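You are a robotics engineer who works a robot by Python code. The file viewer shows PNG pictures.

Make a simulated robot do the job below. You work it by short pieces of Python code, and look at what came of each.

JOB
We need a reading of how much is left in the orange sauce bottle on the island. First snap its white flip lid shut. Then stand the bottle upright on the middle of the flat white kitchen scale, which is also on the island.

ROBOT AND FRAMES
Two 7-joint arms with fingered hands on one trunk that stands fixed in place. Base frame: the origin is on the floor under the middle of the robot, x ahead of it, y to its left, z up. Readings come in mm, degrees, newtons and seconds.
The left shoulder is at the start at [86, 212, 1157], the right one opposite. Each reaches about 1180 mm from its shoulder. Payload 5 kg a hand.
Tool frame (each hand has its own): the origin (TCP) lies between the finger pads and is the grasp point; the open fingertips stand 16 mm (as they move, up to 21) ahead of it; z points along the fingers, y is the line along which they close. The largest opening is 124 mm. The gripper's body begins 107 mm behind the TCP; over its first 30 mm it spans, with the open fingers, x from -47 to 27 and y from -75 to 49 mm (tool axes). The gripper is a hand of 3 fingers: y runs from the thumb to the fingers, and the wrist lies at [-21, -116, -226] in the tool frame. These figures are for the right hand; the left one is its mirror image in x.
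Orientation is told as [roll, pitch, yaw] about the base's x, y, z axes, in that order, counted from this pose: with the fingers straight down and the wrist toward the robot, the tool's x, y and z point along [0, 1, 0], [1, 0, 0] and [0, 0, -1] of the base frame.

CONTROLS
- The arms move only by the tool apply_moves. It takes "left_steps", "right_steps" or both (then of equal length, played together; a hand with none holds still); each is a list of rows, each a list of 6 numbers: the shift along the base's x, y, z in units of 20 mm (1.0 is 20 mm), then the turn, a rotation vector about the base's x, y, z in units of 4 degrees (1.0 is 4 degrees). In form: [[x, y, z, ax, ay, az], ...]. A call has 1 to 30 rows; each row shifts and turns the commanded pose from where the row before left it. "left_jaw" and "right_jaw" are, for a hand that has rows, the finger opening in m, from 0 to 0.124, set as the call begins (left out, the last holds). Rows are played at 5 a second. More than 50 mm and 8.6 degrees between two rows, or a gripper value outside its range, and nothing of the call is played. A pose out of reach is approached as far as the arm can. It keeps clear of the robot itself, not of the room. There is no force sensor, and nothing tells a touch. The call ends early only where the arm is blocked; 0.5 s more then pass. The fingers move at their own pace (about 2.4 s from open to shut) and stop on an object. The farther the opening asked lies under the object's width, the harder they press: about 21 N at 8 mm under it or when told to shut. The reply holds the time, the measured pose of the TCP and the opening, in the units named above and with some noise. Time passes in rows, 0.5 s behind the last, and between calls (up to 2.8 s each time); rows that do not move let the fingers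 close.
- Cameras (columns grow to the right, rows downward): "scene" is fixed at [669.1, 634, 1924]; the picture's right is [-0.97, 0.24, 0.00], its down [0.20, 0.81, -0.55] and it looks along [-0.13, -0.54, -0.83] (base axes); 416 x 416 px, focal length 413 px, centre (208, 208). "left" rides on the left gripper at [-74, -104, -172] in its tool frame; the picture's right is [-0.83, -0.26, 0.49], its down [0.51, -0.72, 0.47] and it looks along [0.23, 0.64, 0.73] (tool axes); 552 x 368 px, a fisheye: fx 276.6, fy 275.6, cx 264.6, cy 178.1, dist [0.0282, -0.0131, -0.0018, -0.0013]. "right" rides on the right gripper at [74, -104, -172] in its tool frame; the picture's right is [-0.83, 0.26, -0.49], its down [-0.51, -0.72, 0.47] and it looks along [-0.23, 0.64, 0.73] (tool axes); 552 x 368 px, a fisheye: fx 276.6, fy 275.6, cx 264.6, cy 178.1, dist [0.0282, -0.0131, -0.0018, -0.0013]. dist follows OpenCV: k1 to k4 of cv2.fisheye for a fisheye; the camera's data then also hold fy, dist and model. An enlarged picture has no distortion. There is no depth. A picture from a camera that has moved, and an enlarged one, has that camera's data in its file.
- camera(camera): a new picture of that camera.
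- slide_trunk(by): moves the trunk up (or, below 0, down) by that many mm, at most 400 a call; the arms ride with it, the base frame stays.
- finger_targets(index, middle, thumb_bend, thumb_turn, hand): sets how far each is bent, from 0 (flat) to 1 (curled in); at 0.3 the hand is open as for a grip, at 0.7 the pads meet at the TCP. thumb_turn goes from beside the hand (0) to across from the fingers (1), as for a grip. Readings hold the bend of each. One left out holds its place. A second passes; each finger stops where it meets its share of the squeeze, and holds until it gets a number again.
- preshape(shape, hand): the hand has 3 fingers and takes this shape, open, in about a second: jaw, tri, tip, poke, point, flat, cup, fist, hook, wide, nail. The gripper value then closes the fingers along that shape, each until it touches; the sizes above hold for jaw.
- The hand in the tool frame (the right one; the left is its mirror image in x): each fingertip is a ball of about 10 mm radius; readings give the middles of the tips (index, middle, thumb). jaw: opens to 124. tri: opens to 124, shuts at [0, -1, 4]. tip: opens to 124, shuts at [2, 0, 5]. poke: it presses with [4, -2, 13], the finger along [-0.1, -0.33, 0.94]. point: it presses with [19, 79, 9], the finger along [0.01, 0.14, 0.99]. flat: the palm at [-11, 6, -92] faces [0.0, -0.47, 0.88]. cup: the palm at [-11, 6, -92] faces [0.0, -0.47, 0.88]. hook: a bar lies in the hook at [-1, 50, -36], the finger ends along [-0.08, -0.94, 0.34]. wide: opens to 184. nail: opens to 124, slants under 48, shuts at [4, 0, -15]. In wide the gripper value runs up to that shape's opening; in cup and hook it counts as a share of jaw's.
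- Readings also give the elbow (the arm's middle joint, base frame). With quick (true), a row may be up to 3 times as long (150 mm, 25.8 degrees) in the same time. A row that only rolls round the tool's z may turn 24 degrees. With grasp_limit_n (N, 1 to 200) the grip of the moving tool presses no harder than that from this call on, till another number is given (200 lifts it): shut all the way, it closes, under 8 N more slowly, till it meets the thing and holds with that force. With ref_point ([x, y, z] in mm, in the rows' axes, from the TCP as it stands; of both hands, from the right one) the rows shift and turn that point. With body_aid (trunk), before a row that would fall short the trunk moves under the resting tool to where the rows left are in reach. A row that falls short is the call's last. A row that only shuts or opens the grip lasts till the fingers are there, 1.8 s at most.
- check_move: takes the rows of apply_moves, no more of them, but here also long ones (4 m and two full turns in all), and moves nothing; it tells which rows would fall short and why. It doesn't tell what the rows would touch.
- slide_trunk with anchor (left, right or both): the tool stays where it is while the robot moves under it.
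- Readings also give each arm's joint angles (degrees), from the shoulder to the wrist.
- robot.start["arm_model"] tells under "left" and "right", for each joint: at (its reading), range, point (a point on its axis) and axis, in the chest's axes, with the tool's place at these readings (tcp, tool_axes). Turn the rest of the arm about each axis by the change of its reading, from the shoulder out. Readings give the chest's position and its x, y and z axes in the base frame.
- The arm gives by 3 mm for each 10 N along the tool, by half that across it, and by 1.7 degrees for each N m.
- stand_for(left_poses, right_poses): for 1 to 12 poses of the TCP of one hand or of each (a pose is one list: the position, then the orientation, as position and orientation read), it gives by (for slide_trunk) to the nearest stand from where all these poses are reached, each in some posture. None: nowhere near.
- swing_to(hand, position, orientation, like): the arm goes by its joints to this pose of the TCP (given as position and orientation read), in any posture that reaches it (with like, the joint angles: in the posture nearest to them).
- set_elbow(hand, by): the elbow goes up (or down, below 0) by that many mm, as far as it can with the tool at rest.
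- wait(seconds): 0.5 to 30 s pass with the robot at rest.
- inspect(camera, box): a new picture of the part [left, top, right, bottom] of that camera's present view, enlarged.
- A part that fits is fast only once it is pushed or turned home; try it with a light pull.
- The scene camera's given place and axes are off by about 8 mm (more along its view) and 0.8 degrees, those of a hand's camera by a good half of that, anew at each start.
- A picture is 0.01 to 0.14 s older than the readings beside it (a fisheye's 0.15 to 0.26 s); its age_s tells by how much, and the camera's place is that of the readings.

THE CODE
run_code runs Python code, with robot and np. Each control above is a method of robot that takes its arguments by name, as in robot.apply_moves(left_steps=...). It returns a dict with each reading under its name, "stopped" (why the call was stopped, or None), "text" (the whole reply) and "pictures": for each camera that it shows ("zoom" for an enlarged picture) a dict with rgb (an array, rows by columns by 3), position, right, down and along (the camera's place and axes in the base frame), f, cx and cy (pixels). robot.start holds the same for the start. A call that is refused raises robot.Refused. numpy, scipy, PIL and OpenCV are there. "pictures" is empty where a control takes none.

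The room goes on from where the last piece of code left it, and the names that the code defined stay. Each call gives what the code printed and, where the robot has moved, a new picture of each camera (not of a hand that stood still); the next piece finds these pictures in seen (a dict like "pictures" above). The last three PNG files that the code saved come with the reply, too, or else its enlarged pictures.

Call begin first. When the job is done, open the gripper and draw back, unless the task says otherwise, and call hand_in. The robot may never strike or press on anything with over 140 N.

Request:
begin()

```text
The code runs in /workdir/runs/start0.
t: 0.0
left_position: [693.1, 358.2, 1365.6]
left_orientation: [0.1, 0.0, 0.1]
left_width: 123.5
left_shape: jaw
left_bend: [0.3, 0.3, 0.3, 0.97]
left_fingertips: [[-9.0, 70.9, 3.2], [15.8, 70.4, 5.2], [0.5, -72.9, 2.2]]
left_joint angles: [131.5, 51.0, -42.6, 94.7, 73.1, -115.2, 32.6]
left_elbow: [400.7, 567.5, 1233.3]
right_position: [668.3, -183.9, 1356.4]
right_orientation: [0.0, 0.0, 0.0]
right_width: 123.9
right_shape: jaw
right_bend: [0.3, 0.3, 0.3, 0.97]
right_fingertips: [[8.6, 70.5, 4.6], [-15.4, 72.4, 4.6], [0.1, -72.4, 2.1]]
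right_joint angles: [138.4, 42.1, -53.7, 102.9, -101.5, 114.0, -126.7]
right_elbow: [438.2, -509.9, 1279.7]
trunk travel left (down, up): [-350.0, 213.0]
chest position: [69.2, -0.1, 1166.9]
chest axes: [[0.8428, 0.0002, -0.5382], [-0.0002, 1.0, 0.0], [0.5382, 0.0001, 0.8428]]
at 0 s; pictures: scene, right, left
```

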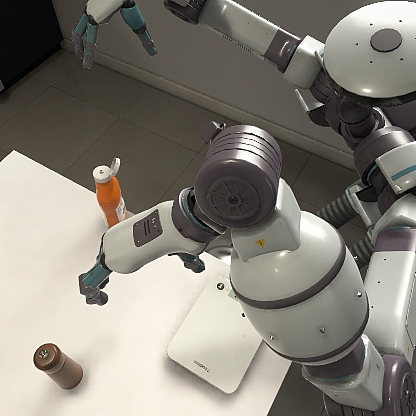

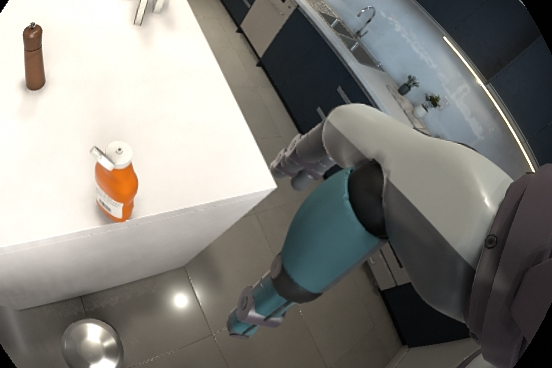

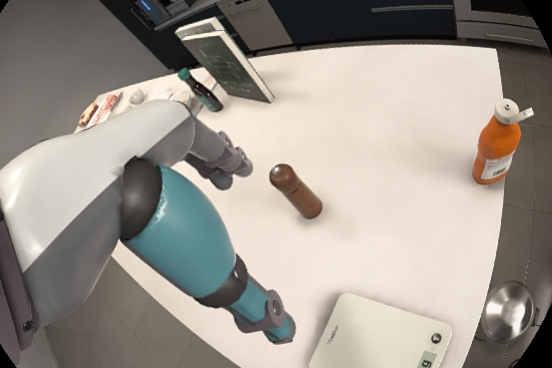

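```python
import numpy as np, cv2, json
from PIL import Image
s=robot.start
print(s.keys())
for k,v in s['pictures'].items():
    print(k,{a:(b if a!='rgb' else b.shape) for a,b in v.items()})
print(s['arm_model'])
print(s['text'])
z1=robot.inspect(camera='scene',box=[70,145,160,235])
z2=robot.inspect(camera='right',box=[70,130,170,230])
z3=robot.inspect(camera='left',box=[450,90,550,190])
for z in (z1,z2,z3):
    print({a:(b if a!='rgb' else b.shape) for a,b in z['pictures']['zoom'].items()})
```

```text
dict_keys(['stopped', 'text', 't', 'left_position', 'left_orientation', 'left_width', 'left_shape', 'left_bend', 'left_fingertips', 'left_joint angles', 'left_elbow', 'right_position', 'right_orientation', 'right_width', 'right_shape', 'right_bend', 'right_fingertips', 'right_joint angles', 'right_elbow', 'trunk travel left (down, up)', 'chest position', 'chest axes', 'pictures', 'arm_model'])
scene {'position': array([ 669.1,  634. , 1924. ]), 'right': array([-0.9706,  0.2409,  0.    ]), 'down': array([ 0.201 ,  0.8098, -0.5512]), 'along': array([-0.1328, -0.535 , -0.8344]), 'f': 413.2, 'cx': 208.0, 'cy': 208.0, 'age_s': 0.099, 'rgb': (416, 416, 3)}
right {'position': array([ 564.7, -111.9, 1526.1]), 'right': array([ 0.2623, -0.8294,  0.4932]), 'down': array([-0.7224, -0.5077, -0.4696]), 'along': array([ 0.6399, -0.2331, -0.7323]), 'f': 276.6, 'cx': 264.6, 'cy': 178.1, 'fy': 275.6, 'dist': array([ 0.0282, -0.0131, -0.0018, -0.0013]), 'model': 'fisheye', 'age_s': 0.219, 'rgb': (368, 552, 3)}
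left {'position': array([ 589.1,  284.2, 1538.8]), 'right': array([-0.2619, -0.8312, -0.4903]), 'down': array([-0.7225,  0.5057, -0.4714]), 'along': array([ 0.6398,  0.2308, -0.733 ]), 'f': 276.6, 'cx': 264.6, 'cy': 178.1, 'fy': 275.6, 'dist': array([ 0.0282, -0.0131, -0.0018, -0.0013]), 'model': 'fisheye', 'age_s': 0.186, 'rgb': (368, 552, 3)}
{'left': {'at': [131.48, 50.98, -42.58, 94.67, 73.13, -115.17, 32.64], 'range': [[-66.0, 170.0], [-23.0, 147.0], [-147.0, 147.0], [2.0, 144.0], [-164.0, 164.0], [-115.0, 115.0], [-172.0, 172.0]], 'point': [[20.0, 127.9, 0.0], [20.0, 211.7, 0.0], [87.7, 323.2, 59.8], [242.3, 568.1, 231.8], [240.2, 525.7, 371.3], [200.6, 379.2, 630.4], [252.1, 379.2, 611.2]], 'axis': [[0.0, -1.0, 0.0], [-0.6624, 0.0, 0.7492], [-0.4717, -0.7769, -0.4171], [0.8767, -0.4636, -0.128], [0.1321, 0.4879, -0.8629], [-0.1882, -0.8423, -0.5051], [-0.937, -0.0001, 0.3494]], 'slides': [False, False, False, False, False, False, False], 'tcp': [419.5, 357.9, 502.6], 'tool_axes': [[-0.0002, 1.0, -0.0003], [0.8429, 0.0003, 0.538], [0.538, -0.0001, -0.8429]]}, 'right': {'at': [138.45, 42.08, -53.74, 102.86, -101.47, 114.04, -126.65], 'range': [[-66.0, 170.0], [-23.0, 147.0], [-147.0, 147.0], [2.0, 144.0], [-164.0, 164.0], [-115.0, 115.0], [-172.0, 172.0]], 'point': [[20.0, -128.0, 0.0], [20.0, -211.7, 0.0], [90.6, -307.9, 79.7], [252.5, -510.9, 294.3], [242.0, -426.0, 412.4], [184.4, -206.0, 608.6], [236.0, -206.0, 589.4]], 'axis': [[0.0, -1.0, 0.0], [0.7484, 0.0, -0.6633], [0.4923, -0.6702, 0.5554], [-0.8664, -0.439, 0.2382], [-0.1916, 0.7326, 0.6532], [-0.2797, 0.5971, -0.7518], [0.9372, 0.0, -0.3487]], 'slides': [False, False, False, False, False, False, False], 'tcp': [403.4, -184.7, 480.9], 'tool_axes': [[0.0001, 1.0, 0.0002], [0.8425, -0.0002, 0.5386], [0.5386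, 0.0002, -0.8425]]}}
t: 0.0
left_position: [693.1, 358.2, 1365.6]
left_orientation: [0.1, 0.0, 0.1]
left_width: 123.5
left_shape: jaw
left_bend: [0.3, 0.3, 0.3, 0.97]
left_fingertips: [[-9.0, 70.9, 3.2], [15.8, 70.4, 5.2], [0.5, -72.9, 2.2]]
left_joint angles: [131.5, 51.0, -42.6, 94.7, 73.1, -115.2, 32.6]
left_elbow: [400.7, 567.5, 1233.3]
right_position: [668.3, -183.9, 1356.4]
right_orientation: [0.0, 0.0, 0.0]
right_width: 123.9
right_shape: jaw
right_bend: [0.3, 0.3, 0.3, 0.97]
right_fingertips: [[8.6, 70.5, 4.6], [-15.4, 72.4, 4.6], [0.1, -72.4, 2.1]]
right_joint angles: [138.4, 42.1, -53.7, 102.9, -101.5, 114.0, -126.7]
right_elbow: [438.2, -509.9, 1279.7]
trunk travel left (down, up): [-350.0, 213.0]
chest position: [69.2, -0.1, 1166.9]
chest axes: [[0.8428, 0.0002, -0.5382], [-0.0002, 1.0, 0.0], [0.5382, 0.0001, 0.8428]]
{'position': array([ 669.1,  634. , 1924. ]), 'right': array([-0.9706,  0.2409,  0.    ]), 'down': array([ 0.201 ,  0.8098, -0.5512]), 'along': array([-0.1328, -0.535 , -0.8344]), 'f': 1910.1, 'cx': 637.9, 'cy': 291.2, 'age_s': 0.099, 'rgb': (416, 416, 3)}
{'position': array([ 564.7, -111.9, 1526.1]), 'right': array([ 0.2623, -0.8294,  0.4932]), 'down': array([-0.7224, -0.5077, -0.4696]), 'along': array([ 0.6399, -0.2331, -0.7323]), 'f': 1119.3, 'cx': 949.1, 'cy': 266.2, 'age_s': 0.219, 'rgb': (552, 552, 3)}
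{'position': array([ 589.1,  284.2, 1538.8]), 'right': array([-0.2619, -0.8312, -0.4903]), 'down': array([-0.7225,  0.5057, -0.4714]), 'along': array([ 0.6398,  0.2308, -0.733 ]), 'f': 575.3, 'cx': -450.6, 'cy': 411.4, 'age_s': 0.186, 'rgb': (552, 552, 3)}
at 0 s; pictures: 002_zoom.png, 003_zoom.png, 004_zoom.png
```

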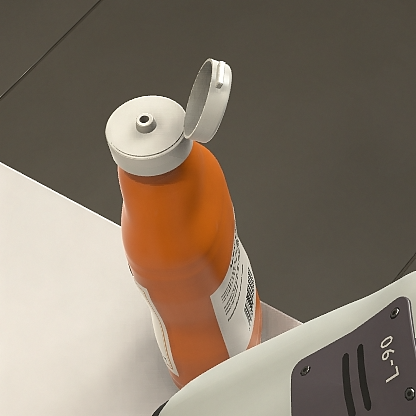

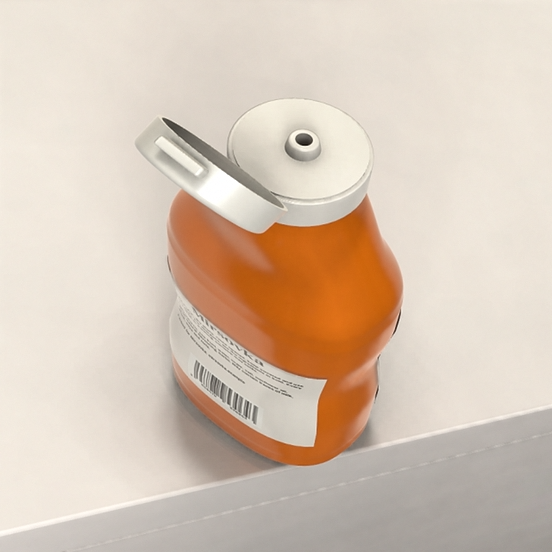

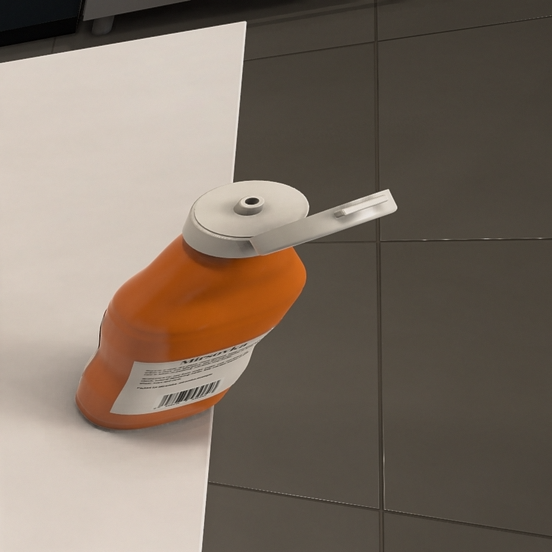

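```python
from scipy.spatial.transform import Rotation as Rot
np.set_printoptions(precision=2,suppress=True)
def ray(c,u,v):
    x=(u-c['cx'])/c['f']; y=(v-c['cy'])/c.get('fy',c['f'])
    if c.get('model')=='fisheye':
        td=np.hypot(x,y); k=c['dist']; t=td
        for i in range(20):
            t=td/(1+k[0]*t**2+k[1]*t**4+k[2]*t**6+k[3]*t**8)
        s=np.sin(t)/max(td,1e-9)
        d=np.array([x*s,y*s,np.cos(t)])
    else:
        d=np.array([x,y,1.]);d/=np.linalg.norm(d)
    D=d[0]*np.array(c['right'])+d[1]*np.array(c['down'])+d[2]*np.array(c['along'])
    return np.array(c['position'],float),D/np.linalg.norm(D)
def proj(c,P):
    P=np.atleast_2d(P)-c['position']
    x=P@c['right'];y=P@c['down'];z=P@c['along']
    if c.get('model')=='fisheye':
        r=np.hypot(x,y);t=np.arctan2(r,z);k=c['dist']
        td=t*(1+k[0]*t**2+k[1]*t**4+k[2]*t**6+k[3]*t**8)
        return np.c_[c['cx']+c['f']*td*x/r,c['cy']+c['fy']*td*y/r]
    return np.c_[c['cx']+c['f']*x/z,c['cy']+c.get('fy',c['f'])*y/z]
def tri(rs):
    A=np.zeros((3,3));b=np.zeros(3)
    for o,d in rs:
        M=np.eye(3)-np.outer(d,d);A+=M;b+=M@o
    P=np.linalg.solve(A,b)
    return P,[round(float(np.linalg.norm(np.cross(P-o,d))),1) for o,d in rs]
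def onz(c,u,v,z):
    o,d=ray(c,u,v);return o+d*(z-o[2])/d[2]
Z1,Z2,Z3=[z['pictures']['zoom'] for z in (z1,z2,z3)]
S0=robot.start['pictures']
print('nozzle',tri([ray(Z1,145,119),ray(Z2,303,139),ray(Z3,252,200)]))
print('tab',tri([ray(Z1,219,73),ray(Z2,180,155),ray(Z3,364,205)]))
print('corner',tri([ray(S0['scene'],14,150),ray(S0['right'],276,186),ray(S0['left'],496,48)]))
print('pepper top',tri([ray(S0['scene'],44,353),ray(S0['right'],32,24),ray(S0['left'],277,170)]))
print('button',tri([ray(S0['scene'],220,286),ray(S0['left'],436,338)]))
for k,v in S0.items():
    Image.fromarray(v['rgb']).resize((v['rgb'].shape[1]*2,v['rgb'].shape[0]*2),Image.LANCZOS).save(f's_{k}.png')
```

```text
nozzle (array([ 764.93,   -4.36, 1185.86]), [6.3, 1.2, 5.4])
tab (array([ 722.45,    4.4 , 1218.88]), [5.9, 1.5, 5.2])
corner (array([1034.97, -322.14,  985.5 ]), [8.5, 0.6, 8.7])
pepper top (array([ 914.44,  374.4 , 1159.89]), [5.2, 2.4, 5.0])
button (array([545.75, 262.19, 993.52]), [1.3, 1.3])
at 0 s; pictures: s_scene.png, s_right.png, s_left.png
```

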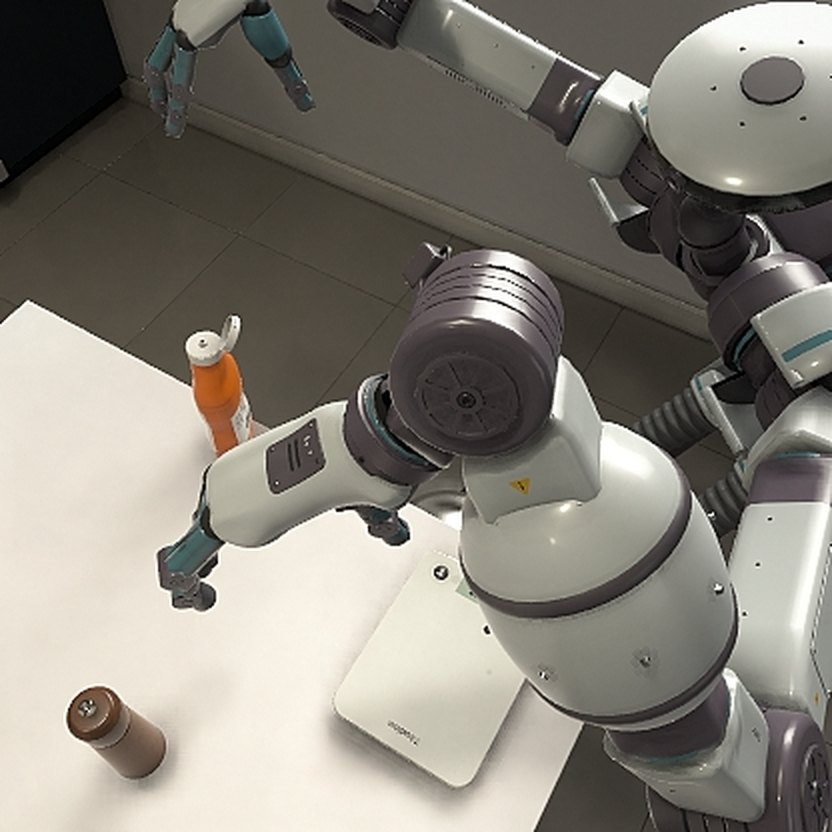

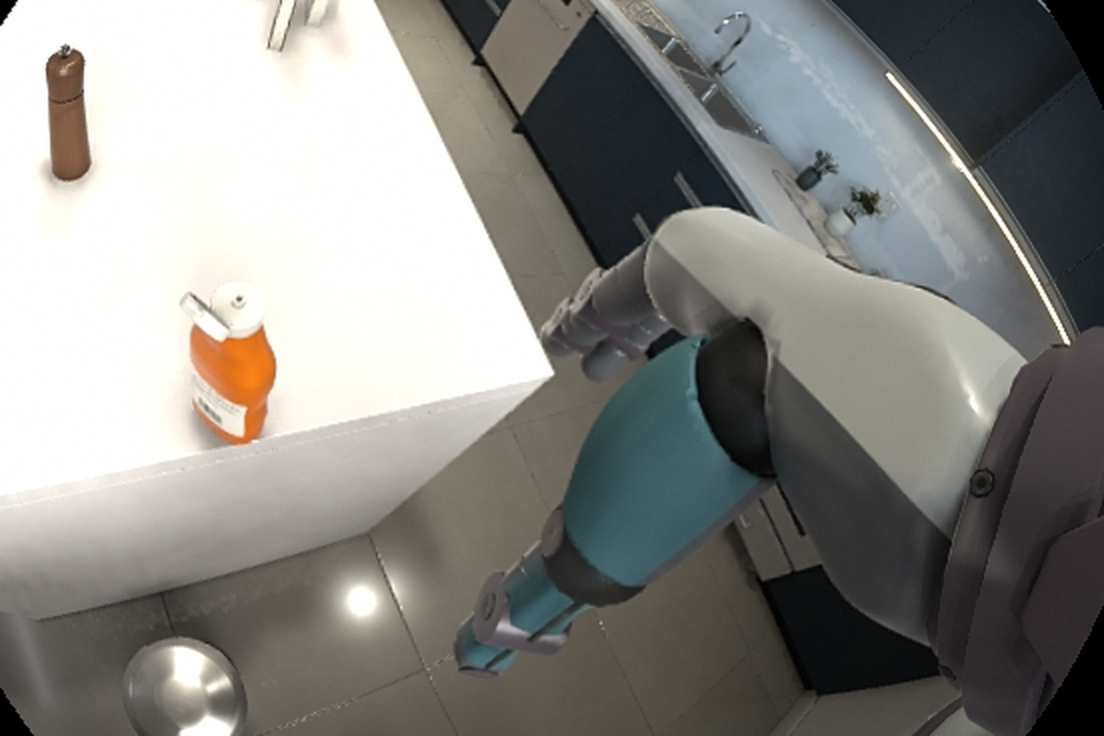

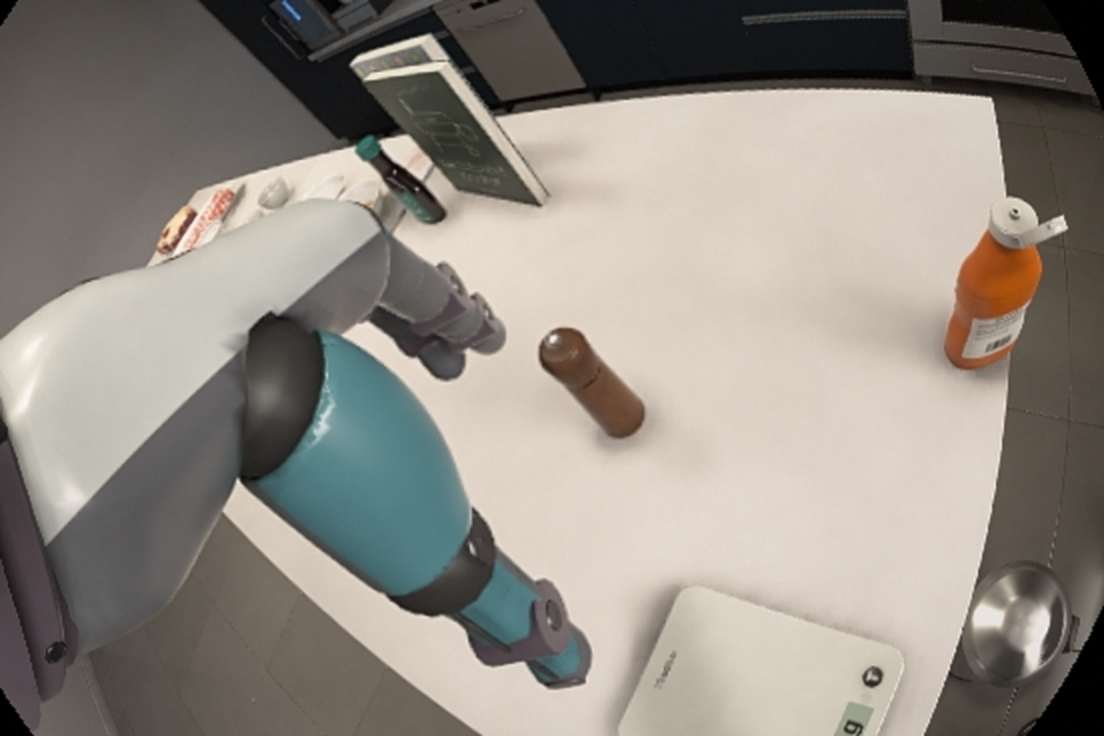

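```python
R0=np.array([[0,1,0],[1,0,0],[0,0,-1.]]).T
def o2R(o): return Rot.from_euler('xyz',o,degrees=True).as_matrix()@R0
def R2o(R): return Rot.from_matrix(R@R0.T).as_euler('xyz',degrees=True)
ST=dict(robot.start)
def upd(r):
    for k,v in r.items():
        if k not in('pictures','text'): ST[k]=v
    return r
def pose(h): return np.array(ST[h+'_position'],float),o2R(ST[h+'_orientation'])
def rows_between(p0,Ra,p1,Rb,step=25,astep=5,n=None):
    dp=np.array(p1)-p0; rv=Rot.from_matrix(Rb@Ra.T).as_rotvec(degrees=True)
    if n is None: n=int(max(1,np.ceil(np.linalg.norm(dp)/step),np.ceil(np.linalg.norm(rv)/astep)))
    return [[float(x) for x in list(dp/n/20)+list(rv/n/4)]]*n
def show(r,hs=('left','right')):
    print('stopped:',r.get('stopped'),'t',r.get('t'))
    for h in hs:
        if h+'_position' in r:
            print(h,r[h+'_position'],r[h+'_orientation'],'w',r[h+'_width'],'elbow',r[h+'_elbow'],'q',r[h+'_joint angles'])
def goto(h,p,R=None,step=25,astep=5,**kw):
    p0,Ra=pose(h)
    if R is None:R=Ra
    rows=rows_between(p0,Ra,p,R,step,astep)
    for i in range(0,len(rows),30):
        r=upd(robot.apply_moves(**{h+'_steps':rows[i:i+30]},**kw))
        if r['stopped']: break
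    show(r,(h,));return r
def chk(h,p,R=None,step=40,astep=8):
    p0,Ra=pose(h)
    if R is None:R=Ra
    rows=rows_between(p0,Ra,p,R,step,astep)
    if len(rows)>30: rows=rows_between(p0,Ra,p,R,n=30)
    r=robot.check_move(**{h+'_steps':rows});print(r['text']);return r
for (u,v) in [(434,551),(332,710),(460,790)]:
    print('scale',onz(S0['scene'],u/2,v/2,995))
for (u,v) in [(28,300),(190,386),(440,520),(585,728),(537,830)]:
    print('edge',onz(S0['scene'],u/2,v/2,980))
for (u,v) in [(553,373),(240,440),(0,495),(375,0)]:
    print('edge r',onz(S0['right'],u/2,v/2,980))
for (u,v) in [(992,97),(1008,360),(928,730)]:
    print('edge l',onz(S0['left'],u/2,v/2,980))
chk('left',[480,380,1400],o2R([0,0,0]))
chk('right',[700,-130,1300],o2R([0,0,30]))
```

```text
scale [547.4  234.58 995.  ]
scale [702.78 389.34 995.  ]
scale [588.95 500.56 995.  ]
edge [1036.57 -315.92  980.  ]
edge [814.39 -96.59 980.  ]
edge [527.37 188.94 980.  ]
edge [437.83 471.   980.  ]
edge [521.01 554.06 980.  ]
edge r [1038.35 -325.93  980.  ]
edge r [747.99 -32.2  980.  ]
edge r [561.84 146.22 980.  ]
edge r [1695.52  328.67  980.  ]
edge l [1041.51 -339.07  980.  ]
edge l [731.78 -25.07 980.  ]
edge l [467.97 235.02 980.  ]
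every row is in reach
left fingertips at the last pose, as now bent (base frame): [[551.0, 370.0, 1396.0], [552.0, 395.0, 1395.0], [408.0, 380.0, 1398.0]]
every row is in reach
right fingertips at the last pose, as now bent (base frame): [[757.0, -87.0, 1296.0], [770.0, -109.0, 1295.0], [638.0, -167.0, 1298.0]]
at 0 s; pictures: scene
```

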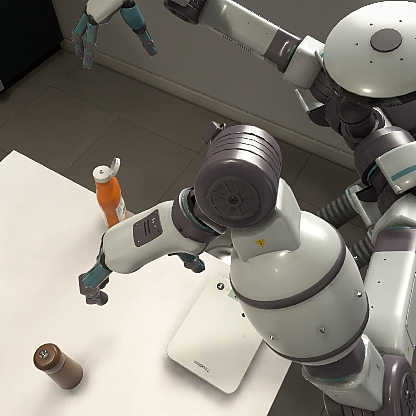

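```python
chk('left',[540,520,1366],o2R([0,0,0]))
r=goto('left',[540,520,1366],o2R([0,0,0]))
r=goto('right',[700,-140,1290],o2R([0,0,20]))
```

```text
every row is in reach
left fingertips at the last pose, as now bent (base frame): [[611.0, 511.0, 1362.0], [612.0, 536.0, 1361.0], [468.0, 520.0, 1364.0]]
stopped: None t 2.5
left [541.2, 519.3, 1365.6] [0.1, 0.0, 0.1] w 123.5 elbow [209.0, 670.5, 1222.5] q [142.2, 76.2, -51.4, 100.9, 89.9, -111.9, 23.2]
stopped: None t 3.8
right [699.1, -140.9, 1290.8] [-0.1, -0.2, 20.0] w 123.7 elbow [439.5, -523.3, 1258.2] q [134.1, 43.9, -59.2, 104.2, -96.5, 97.5, -141.1]
at 4 s; pictures: scene, right, left
```

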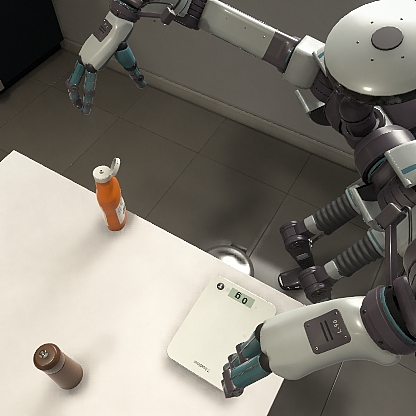

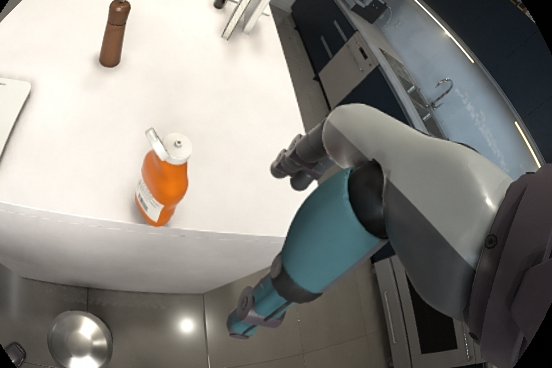

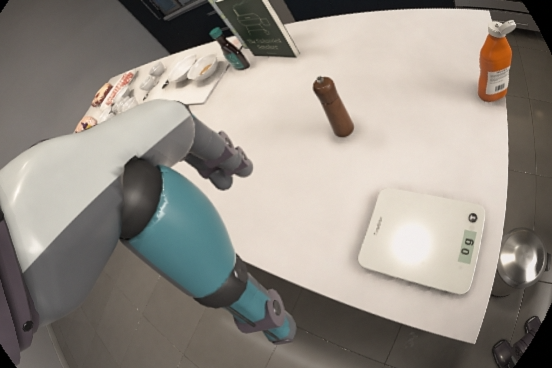

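```python
def zoom(cam,box): return robot.inspect(camera=cam,box=[int(b) for b in box])['pictures']['zoom']
S1=dict(seen)
A1=zoom('left',[345,165,505,325])
A2=zoom('scene',[155,265,295,405])
A3=zoom('right',[110,120,220,230])
```

```text
at 4 s; pictures: 012_zoom.png, 013_zoom.png, 014_zoom.png
```

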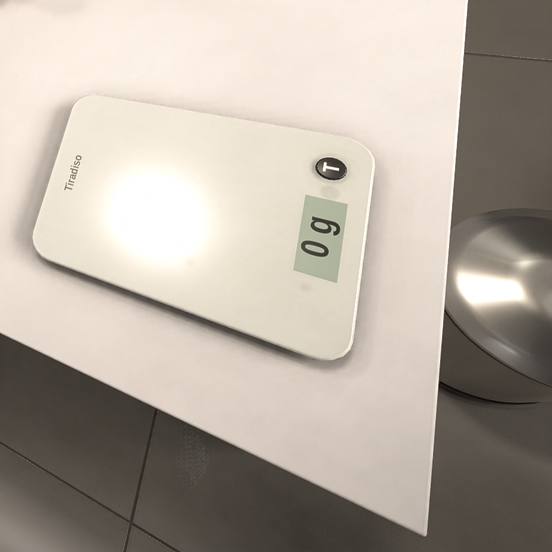

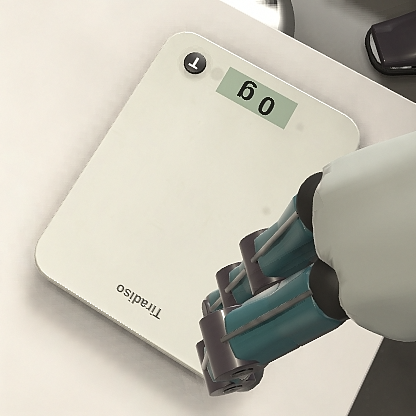

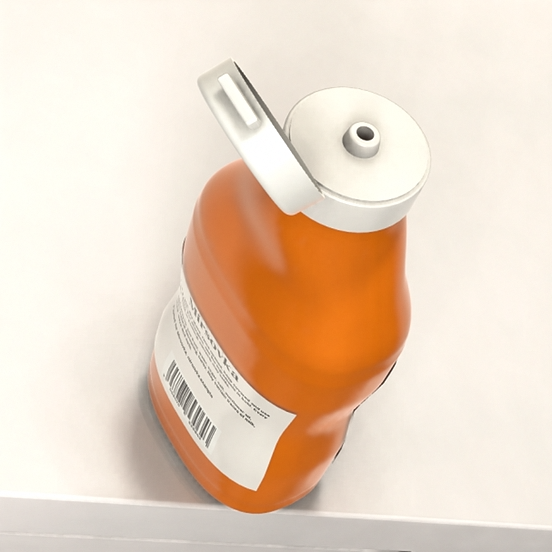

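```python
print('nozzle',tri([ray(Z2,303,139),ray(A3,365,132)]))
print('T',tri([ray(A1,331,168),ray(A2,195,63),ray(S0['left'],436,338.5)]))
chk('right',[720,-210,1200],o2R([90,0,-12]))
print(robot.stand_for(right_poses=[[765,-4,1080,90,0,-12],[720,-210,1100,90,0,-12],[575,365,1100,90,0,-12],[575,365,1100,90,0,-30]])['text'])
```

```text
nozzle (array([ 745.09,  -14.91, 1220.51]), [1.0, 1.0])
T (array([ 546.56,  263.5 , 1007.25]), [4.4, 4.6, 1.9])
every row is in reach
right fingertips at the last pose, as now bent (base frame): [[790.0, -221.0, 1208.0], [791.0, -220.0, 1183.0], [650.0, -193.0, 1199.0]]
by: 0.0
at 4 s; pictures: scene
```

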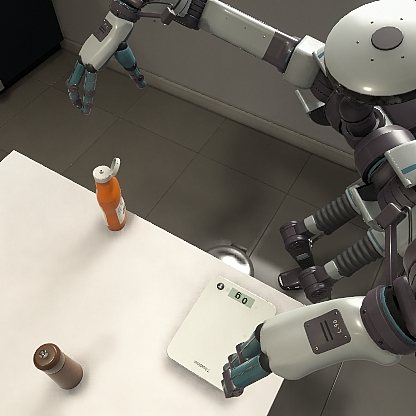

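```python
r=goto('right',[710,-220,1290],o2R([30,0,10]))
r=goto('right',[720,-210,1150],o2R([90,0,-12]))
robot.wait(seconds=0.5)
c=robot.camera(camera='right')['pictures']['right']
print(proj(c,[[765,-4,1186],[765,-4,980]]))
```

```text
stopped: None t 5.7
right [711.6, -219.8, 1289.5] [30.2, 0.1, 9.8] w 123.7 elbow [372.1, -591.5, 1184.1] q [122.2, 56.5, -48.7, 101.4, -83.8, 84.1, -132.3]
stopped: None t 8.6
right [719.0, -209.1, 1148.6] [89.8, 0.1, -11.8] w 123.7 elbow [205.4, -670.9, 1085.5] q [82.6, 76.7, -49.3, 121.6, -97.5, 5.9, -89.1]
[[169.98 265.29]
 [289.14 318.94]]
at 9 s; pictures: scene, right
```

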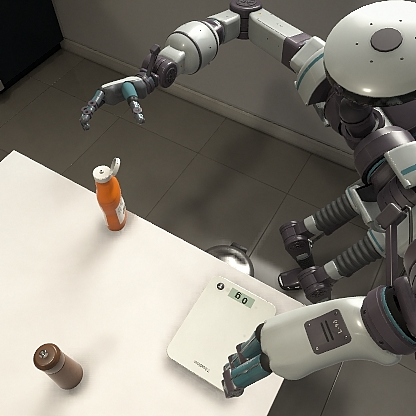

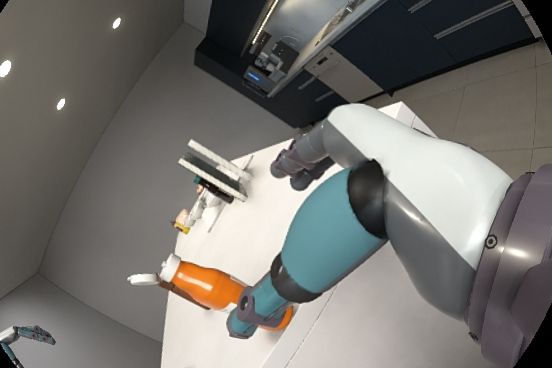

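```python
B1=zoom('right',[115,235,205,325])
def campose(h,p,R):
    off=np.array([74 if h=='right' else -74,-104,-172.])
    c=dict(S0[h]); Rs=o2R(robot.start[h+'_orientation'])
    for k in('right','down','along'): c[k]=R@Rs.T@S0[h][k]
    c['position']=np.array(p)+R@off
    return c
def tcp_for_cam(h,cp,R): return np.array(cp)-R@np.array([74 if h=='right' else -74,-104,-172.])
R=o2R([90,0,15]);p=tcp_for_cam('right',[700,-380,1150],R);print(p)
print(proj(campose('right',p,R),[[765,-4,1186],[765,-4,980]]))
R=o2R([80,0,25]);p=tcp_for_cam('right',[700,-380,1170],R);print(p)
print(proj(campose('right',p,R),[[765,-4,1186],[765,-4,980]]))
R=o2R([65,0,0]);p=tcp_for_cam('right',[700,-330,1190],R);print(p)
print(proj(campose('right',p,R),[[765,-4,1186],[765,-4,980]]))
R=o2R([65,10,15]);p=tcp_for_cam('right',[700,-330,1190],R);print(p)
print(proj(campose('right',p,R),[[765,-4,1186],[765,-4,980]]))
R=o2R([65,25,10]);p=tcp_for_cam('right',[700,-330,1190],R);print(p)
print(proj(campose('right',p,R),[[765,-4,1186],[765,-4,980]]))
```

```text
[ 755.94 -186.94 1076.  ]
[[145.83 199.52]
 [272.82 267.88]]
[ 728.1  -194.18 1067.26]
[[150.59 141.16]
 [263.79 223.87]]
[ 804.   -205.39 1050.24]
[[ 37.5  201.1 ]
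 [168.52 297.08]]
[ 743.24 -189.41 1034.31]
[[ 70.71 126.41]
 [199.2  214.53]]
[ 713.02 -201.17 1019.38]
[[ 32.96 134.52]
 [179.03 188.14]]
at 9 s; pictures: 023_zoom.png
```

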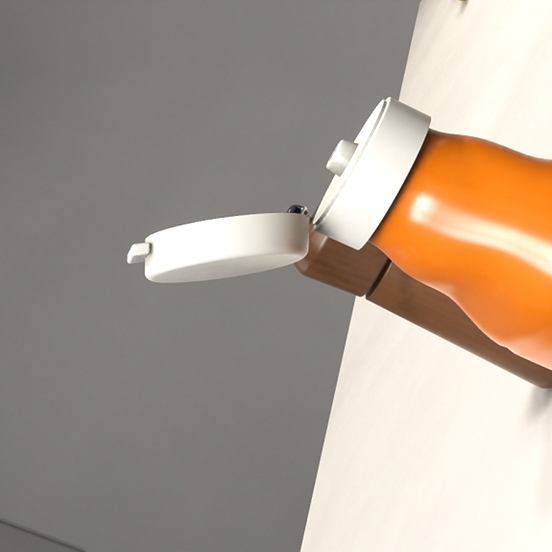

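```python
r=goto('right',[728,-194,1080],o2R([80,0,22]))
upd(robot.wait(seconds=0.5))
c=robot.camera(camera='right')['pictures']['right']
uv=proj(c,[[765,-4,1186],[765,-4,980],[722,4,1219]]);print(uv)
m=uv.mean(0)
B2=zoom('right',[uv[:,0].min()-20,m[1]-80,uv[:,0].min()+165,m[1]+105])
B3=zoom('right',[uv[0,0]-50,uv[0,1]-35,uv[0,0]+40,uv[0,1]+55])
```

```text
stopped: None t 11.5
right [728.0, -192.3, 1080.6] [80.1, -0.2, 21.9] w 123.8 elbow [305.0, -592.3, 971.4] q [75.2, 54.8, -31.1, 96.9, -47.8, 55.9, -157.2]
[[154.11 152.78]
 [266.09 233.27]
 [115.76 164.57]]
at 12 s; pictures: scene, right, 027_zoom.png, 028_zoom.png
```

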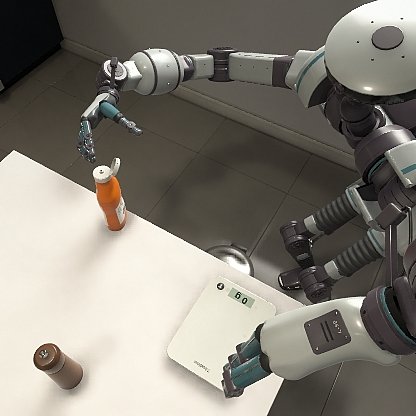

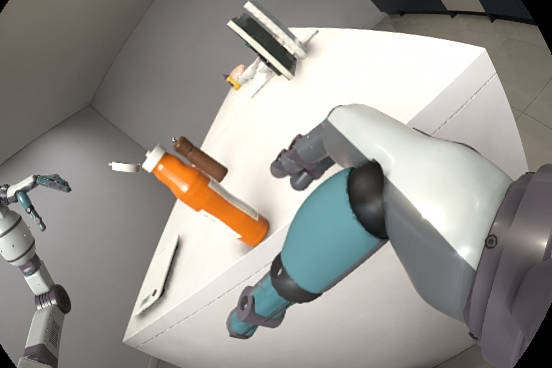

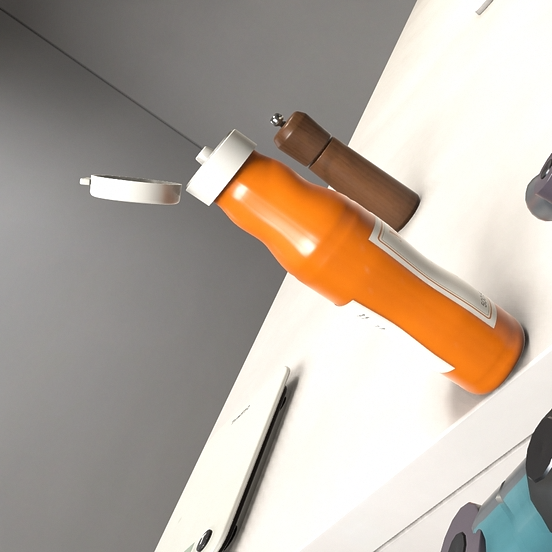

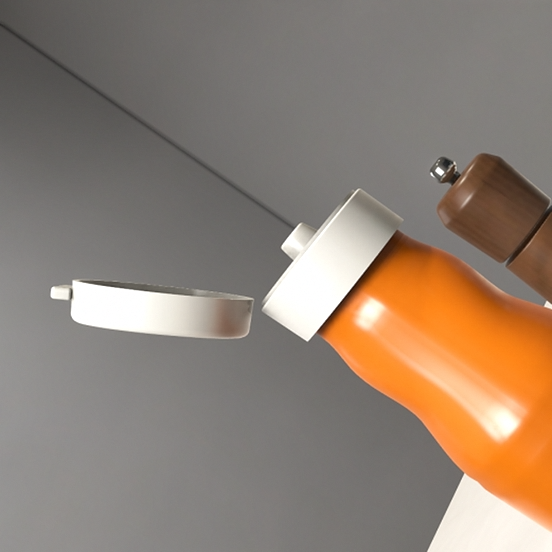

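```python
r=upd(robot.preshape(shape='poke',hand='left'));print(r['left_fingertips'],r['left_bend'])
Rl=o2R([0,-40,-35])
chk('left',[640,150,1300],Rl)
r=goto('left',[620,330,1330],o2R([0,-20,-15]))
upd(robot.wait(seconds=0.5))
def zoomat(cam,P,half=45):
    c=robot.camera(camera=cam)['pictures'][cam]
    u,v=proj(c,P)[0]; H,W=c['rgb'].shape[:2]
    u=np.clip(u,half,W-half);v=np.clip(v,half,H-half)
    return zoom(cam,[u-half,v-half,u+half,v+half])
C1=zoomat('left',[750,0,1190])
r=goto('left',[640,150,1300],Rl)
upd(robot.wait(seconds=0.5))
C2=zoomat('left',[750,0,1190])
```

```text
[[-4.1, 7.2, 6.1], [13.5, -4.8, -53.6], [-15.3, 1.1, -44.3]] [0.68, 0.92, 1.0, 0.93]
every row is in reach
left fingertips at the last pose, as now bent (base frame): [[646.0, 142.0, 1300.0], [617.0, 183.0, 1339.0], [610.0, 155.0, 1334.0]]
stopped: None t 16.1
left [620.6, 331.1, 1331.7] [-0.4, -20.0, -15.0] w 0.0 elbow [243.9, 662.5, 1211.1] q [132.2, 73.4, -51.1, 118.6, 86.3, -82.1, 32.0]
stopped: None t 18.8
left [638.9, 149.8, 1299.8] [0.4, -40.0, -35.2] w 0.0 elbow [291.4, 646.1, 1180.1] q [121.1, 68.2, -51.7, 130.5, 72.8, -52.3, 38.1]
at 19 s; pictures: scene, left, 035_zoom.png, 039_zoom.png
```

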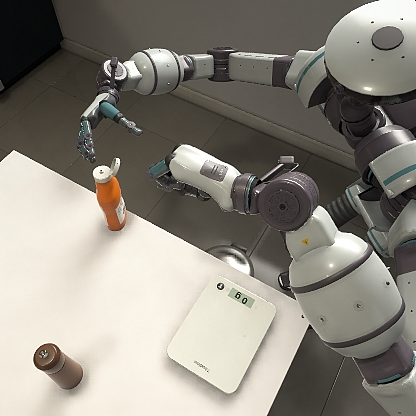

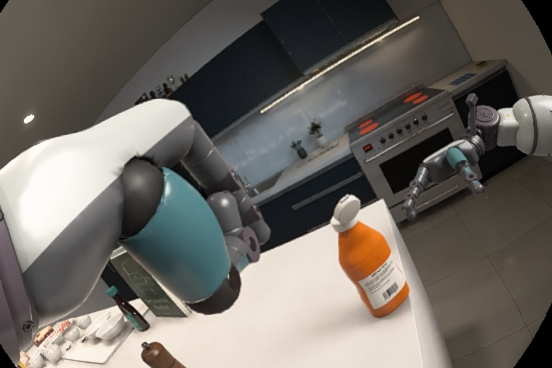

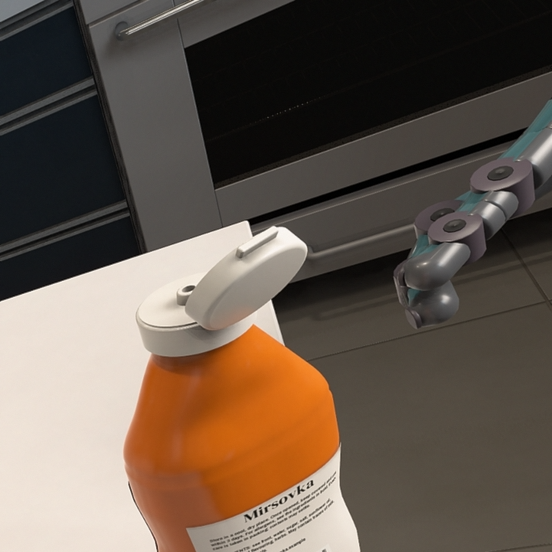

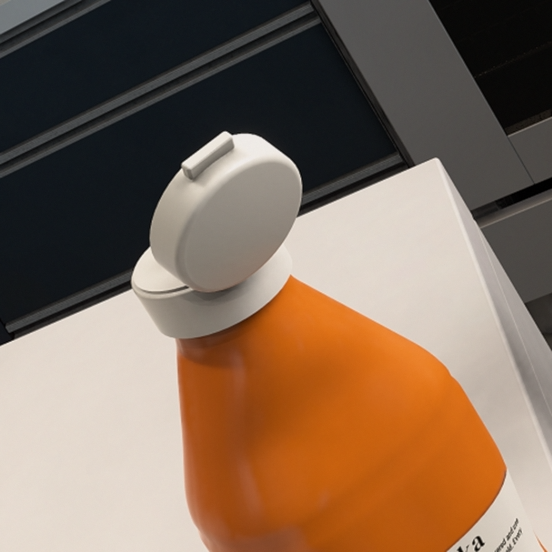

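```python
D1=zoom('scene',[155,265,295,405])
D2=zoom('scene',[65,85,205,225])
D3=zoom('right',[110,220,200,330])
print(ST['left_fingertips'],ST['right_fingertips'])
```

```text
[[-4.4, 0.9, 3.7], [13.2, -3.7, -56.7], [-7.9, -3.7, -50.3]] [[8.6, 70.5, 4.6], [-15.4, 72.4, 4.6], [0.1, -72.4, 2.1]]
at 19 s; pictures: 041_zoom.png, 042_zoom.png, 043_zoom.png
```

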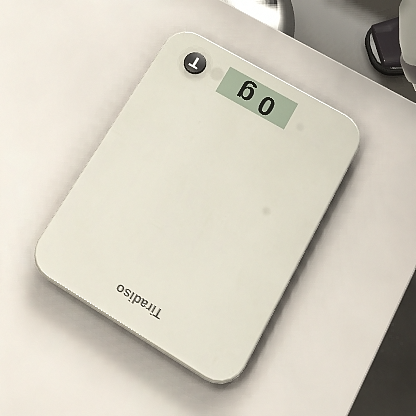

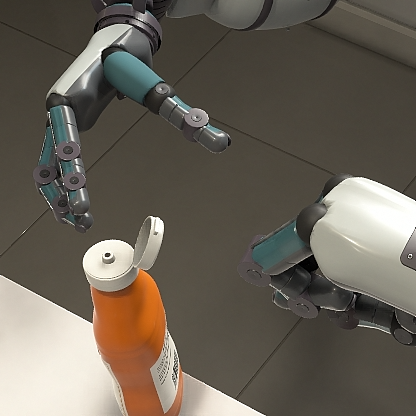

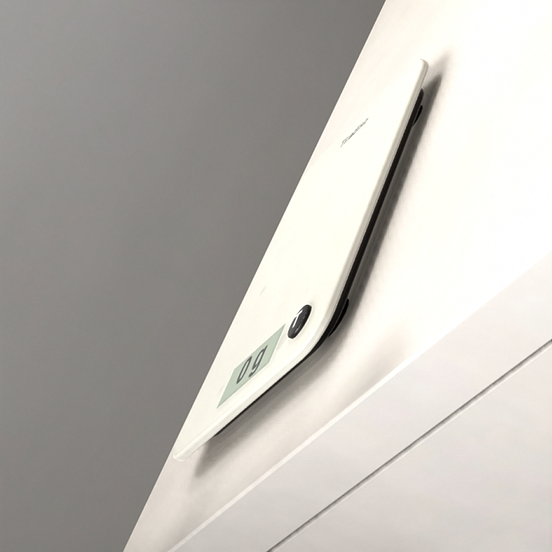

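```python
from scipy.optimize import least_squares
obs={
'noz':[('scene',Z1,145,119),('right',Z2,303,139),('left',Z3,252,200),('right',A3,365,132),('right',B1,336,155),('right',B3,292,237),('left',C1,188,289),('scene',D2,108,256)],
'tab':[('scene',Z1,221,73),('right',Z2,177,153),('left',Z3,366,204),('right',A3,238,98),('right',B1,128,254),('right',B3,52,292),('left',C1,258,239),('left',C2,208,152)],
'knob':[('right',B1,298,211),('right',B3,443,170),('scene',S0['scene'],44,353),('left',S0['left'],277,170),('right',S0['right'],33,25)],
'T':[('left',A1,331,168),('scene',D1,195,63),('left',S0['left'],436,338.5),('right',D3,298,321)],
'd1':[('left',A1,305,195),('scene',D1,216,91),('right',D3,234,369)],
'd2':[('left',A1,348,203),('scene',D1,230,67),('right',D3,270,364)],
'd3':[('left',A1,337,283),('scene',D1,298,104),('right',D3,217,407)],
'd4':[('left',A1,293,270),('scene',D1,284,129)],
'logo':[('left',A1,73,173),('scene',D1,139,302),('right',D3,354,132)],
'cornerF':[('scene',S0['scene'],14,150),('right',S0['right'],276.5,186.5),('left',Z3,246,21),('left',C1,247,220),('left',C2,437,157)],
'cornerN':[('left',A1,426,536),('scene',S0['scene'],309,320)],
}
# display corners in the grazing view D3
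obs['d1'][2]=('right',D3,282,325); obs['d2'][2]=('right',D3,270,364); obs['d3'][2]=('right',D3,217,407); obs['d4'].append(('right',D3,234,369))
def corr(c,x):
    B=np.array([c['right'],c['down'],c['along']]).T
    B2=B@Rot.from_rotvec(x[3:],degrees=True).as_matrix()
    d=dict(c);d['right'],d['down'],d['along']=B2.T;d['position']=c['position']+B@x[:3];return d
cams=['scene','left','right']
def ba(obs):
    names=list(obs)
    P0=np.array([tri([ray(c,u,v) for _,c,u,v in obs[n]])[0] for n in names])
    def res(x,verbose=False):
        X=dict(zip(cams,x[:18].reshape(3,6)));P=x[18:].reshape(-1,3);out=[]
        for n,p in zip(names,P):
            e=[]
            for k,c,u,v in obs[n]:
                cc=corr(c,X[k]);o,d=ray(cc,u,v);dist=np.linalg.norm(p-o)
                ee=np.cross(p-o,d);e.append(round(float(np.linalg.norm(ee)),1))
                out+=list(ee/np.hypot(0.6+dist*0.001,dist/c['f']*0.8))
            if verbose:print(n,p,e)
        out+=list(X['scene']/[6,6,9,.6,.6,.6])+list(X['left']/[3,3,4,.4,.4,.4])+list(X['right']/[3,3,4,.4,.4,.4])
        return np.array(out)
    s=least_squares(res,np.r_[np.zeros(18),P0.ravel()],loss='soft_l1')
    res(s.x,True);print(s.x[:18].reshape(3,6))
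    cov=np.linalg.inv(s.jac.T@s.jac);print('sd',np.sqrt(np.diag(cov))[18:24])
    return dict(zip(cams,s.x[:18].reshape(3,6))),dict(zip(names,s.x[18:].reshape(-1,3)))
X,PT=ba(obs)
```

```text
noz [ 759.7    -2.41 1198.34] [1.0, 0.6, 1.4, 1.3, 0.6, 0.7, 1.0, 0.4]
tab [ 717.14    7.07 1232.32] [0.3, 0.7, 1.0, 0.4, 0.5, 0.5, 0.9, 0.4]
knob [ 906.    363.83 1171.84] [2.8, 0.7, 2.0, 0.5, 0.4]
T [ 546.05  255.58 1016.42] [0.2, 0.3, 0.9, 0.5]
d1 [ 535.7   282.47 1016.07] [0.6, 0.8, 1.1]
d2 [ 519.78  264.41 1014.24] [0.5, 0.6, 0.6]
d3 [ 477.53  307.66 1015.09] [0.4, 0.1, 0.5]
d4 [ 494.11  324.43 1015.1 ] [0.2, 0.2, 0.1]
logo [ 631.89  419.98 1014.6 ] [0.3, 0.4, 0.3]
cornerF [1024.74 -317.71  999.86] [1.7, 0.5, 2.1, 0.2, 0.9]
cornerN [323.41 339.32 857.01] [0.0, 0.0]
[[-4.61 -5.52  4.8   0.51  0.21  0.11]
 [ 8.26 -0.91  3.68  0.03  0.14 -0.21]
 [-0.33 -1.22 -9.5   0.12  0.06  0.1 ]]
sd [1.71 1.15 1.09 1.6  1.22 1.17]
at 19 s; pictures: none, as the robot has not moved
```

```python
del obs['cornerN']
X,PT=ba(obs)
def tips(h):
    p,R=pose(h);return np.array(ST[h+'_fingertips'])@R.T+p
def overlay(c,cam,pts,name,rad=10,scale=2,lines=[],raw=True):
    im=cv2.resize(c['rgb'],None,fx=scale,fy=scale,interpolation=cv2.INTER_CUBIC).copy()
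    for cc,col in ([(c,(255,0,0))] if raw else [])+[(corr(c,X[cam]),(0,255,0))]:
        for P in pts:
            u,v=proj(cc,P)[0];d=(P-cc['position'])@cc['along'] if cc.get('model')!='fisheye' else np.linalg.norm(P-cc['position'])
            if d<=0: continue
            cv2.circle(im,(int(u*scale),int(v*scale)),max(1,int(rad*cc['f']/d*scale)),col,1,cv2.LINE_AA)
    cc=corr(c,X[cam])
    for L in lines:
        uv=(proj(cc,np.array(L))*scale*16).astype(np.int32)
        cv2.polylines(im,[uv],False,(0,0,255),1,cv2.LINE_AA,4)
    Image.fromarray(im).save(name)
E1=zoom('right',[200,120,360,350])
E2=zoom('left',[190,160,310,290])
overlay(E1,'right',tips('right'),'o1.png')
overlay(E2,'left',tips('left'),'o2.png')
overlay(D2,'scene',list(tips('left'))+list(tips('right')),'o3.png')
```

```text
noz [ 759.7    -2.41 1198.34] [1.0, 0.6, 1.4, 1.3, 0.6, 0.7, 1.0, 0.4]
tab [ 717.14    7.07 1232.32] [0.3, 0.7, 1.0, 0.4, 0.5, 0.5, 0.9, 0.4]
knob [ 906.    363.83 1171.84] [2.8, 0.7, 2.0, 0.5, 0.4]
T [ 546.05  255.58 1016.42] [0.2, 0.3, 0.9, 0.5]
d1 [ 535.7   282.47 1016.07] [0.6, 0.8, 1.1]
d2 [ 519.78  264.41 1014.24] [0.5, 0.6, 0.6]
d3 [ 477.53  307.66 1015.09] [0.4, 0.1, 0.5]
d4 [ 494.11  324.43 1015.1 ] [0.2, 0.2, 0.1]
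logo [ 631.89  419.98 1014.6 ] [0.3, 0.4, 0.3]
cornerF [1024.74 -317.71  999.86] [1.7, 0.5, 2.1, 0.2, 0.9]
[[-4.61 -5.52  4.8   0.51  0.21  0.11]
 [ 8.26 -0.91  3.68  0.03  0.14 -0.21]
 [-0.33 -1.23 -9.5   0.12  0.06  0.1 ]]
sd [1.71 1.15 1.09 1.6  1.22 1.17]
at 19 s; pictures: o1.png, o2.png, o3.png
```

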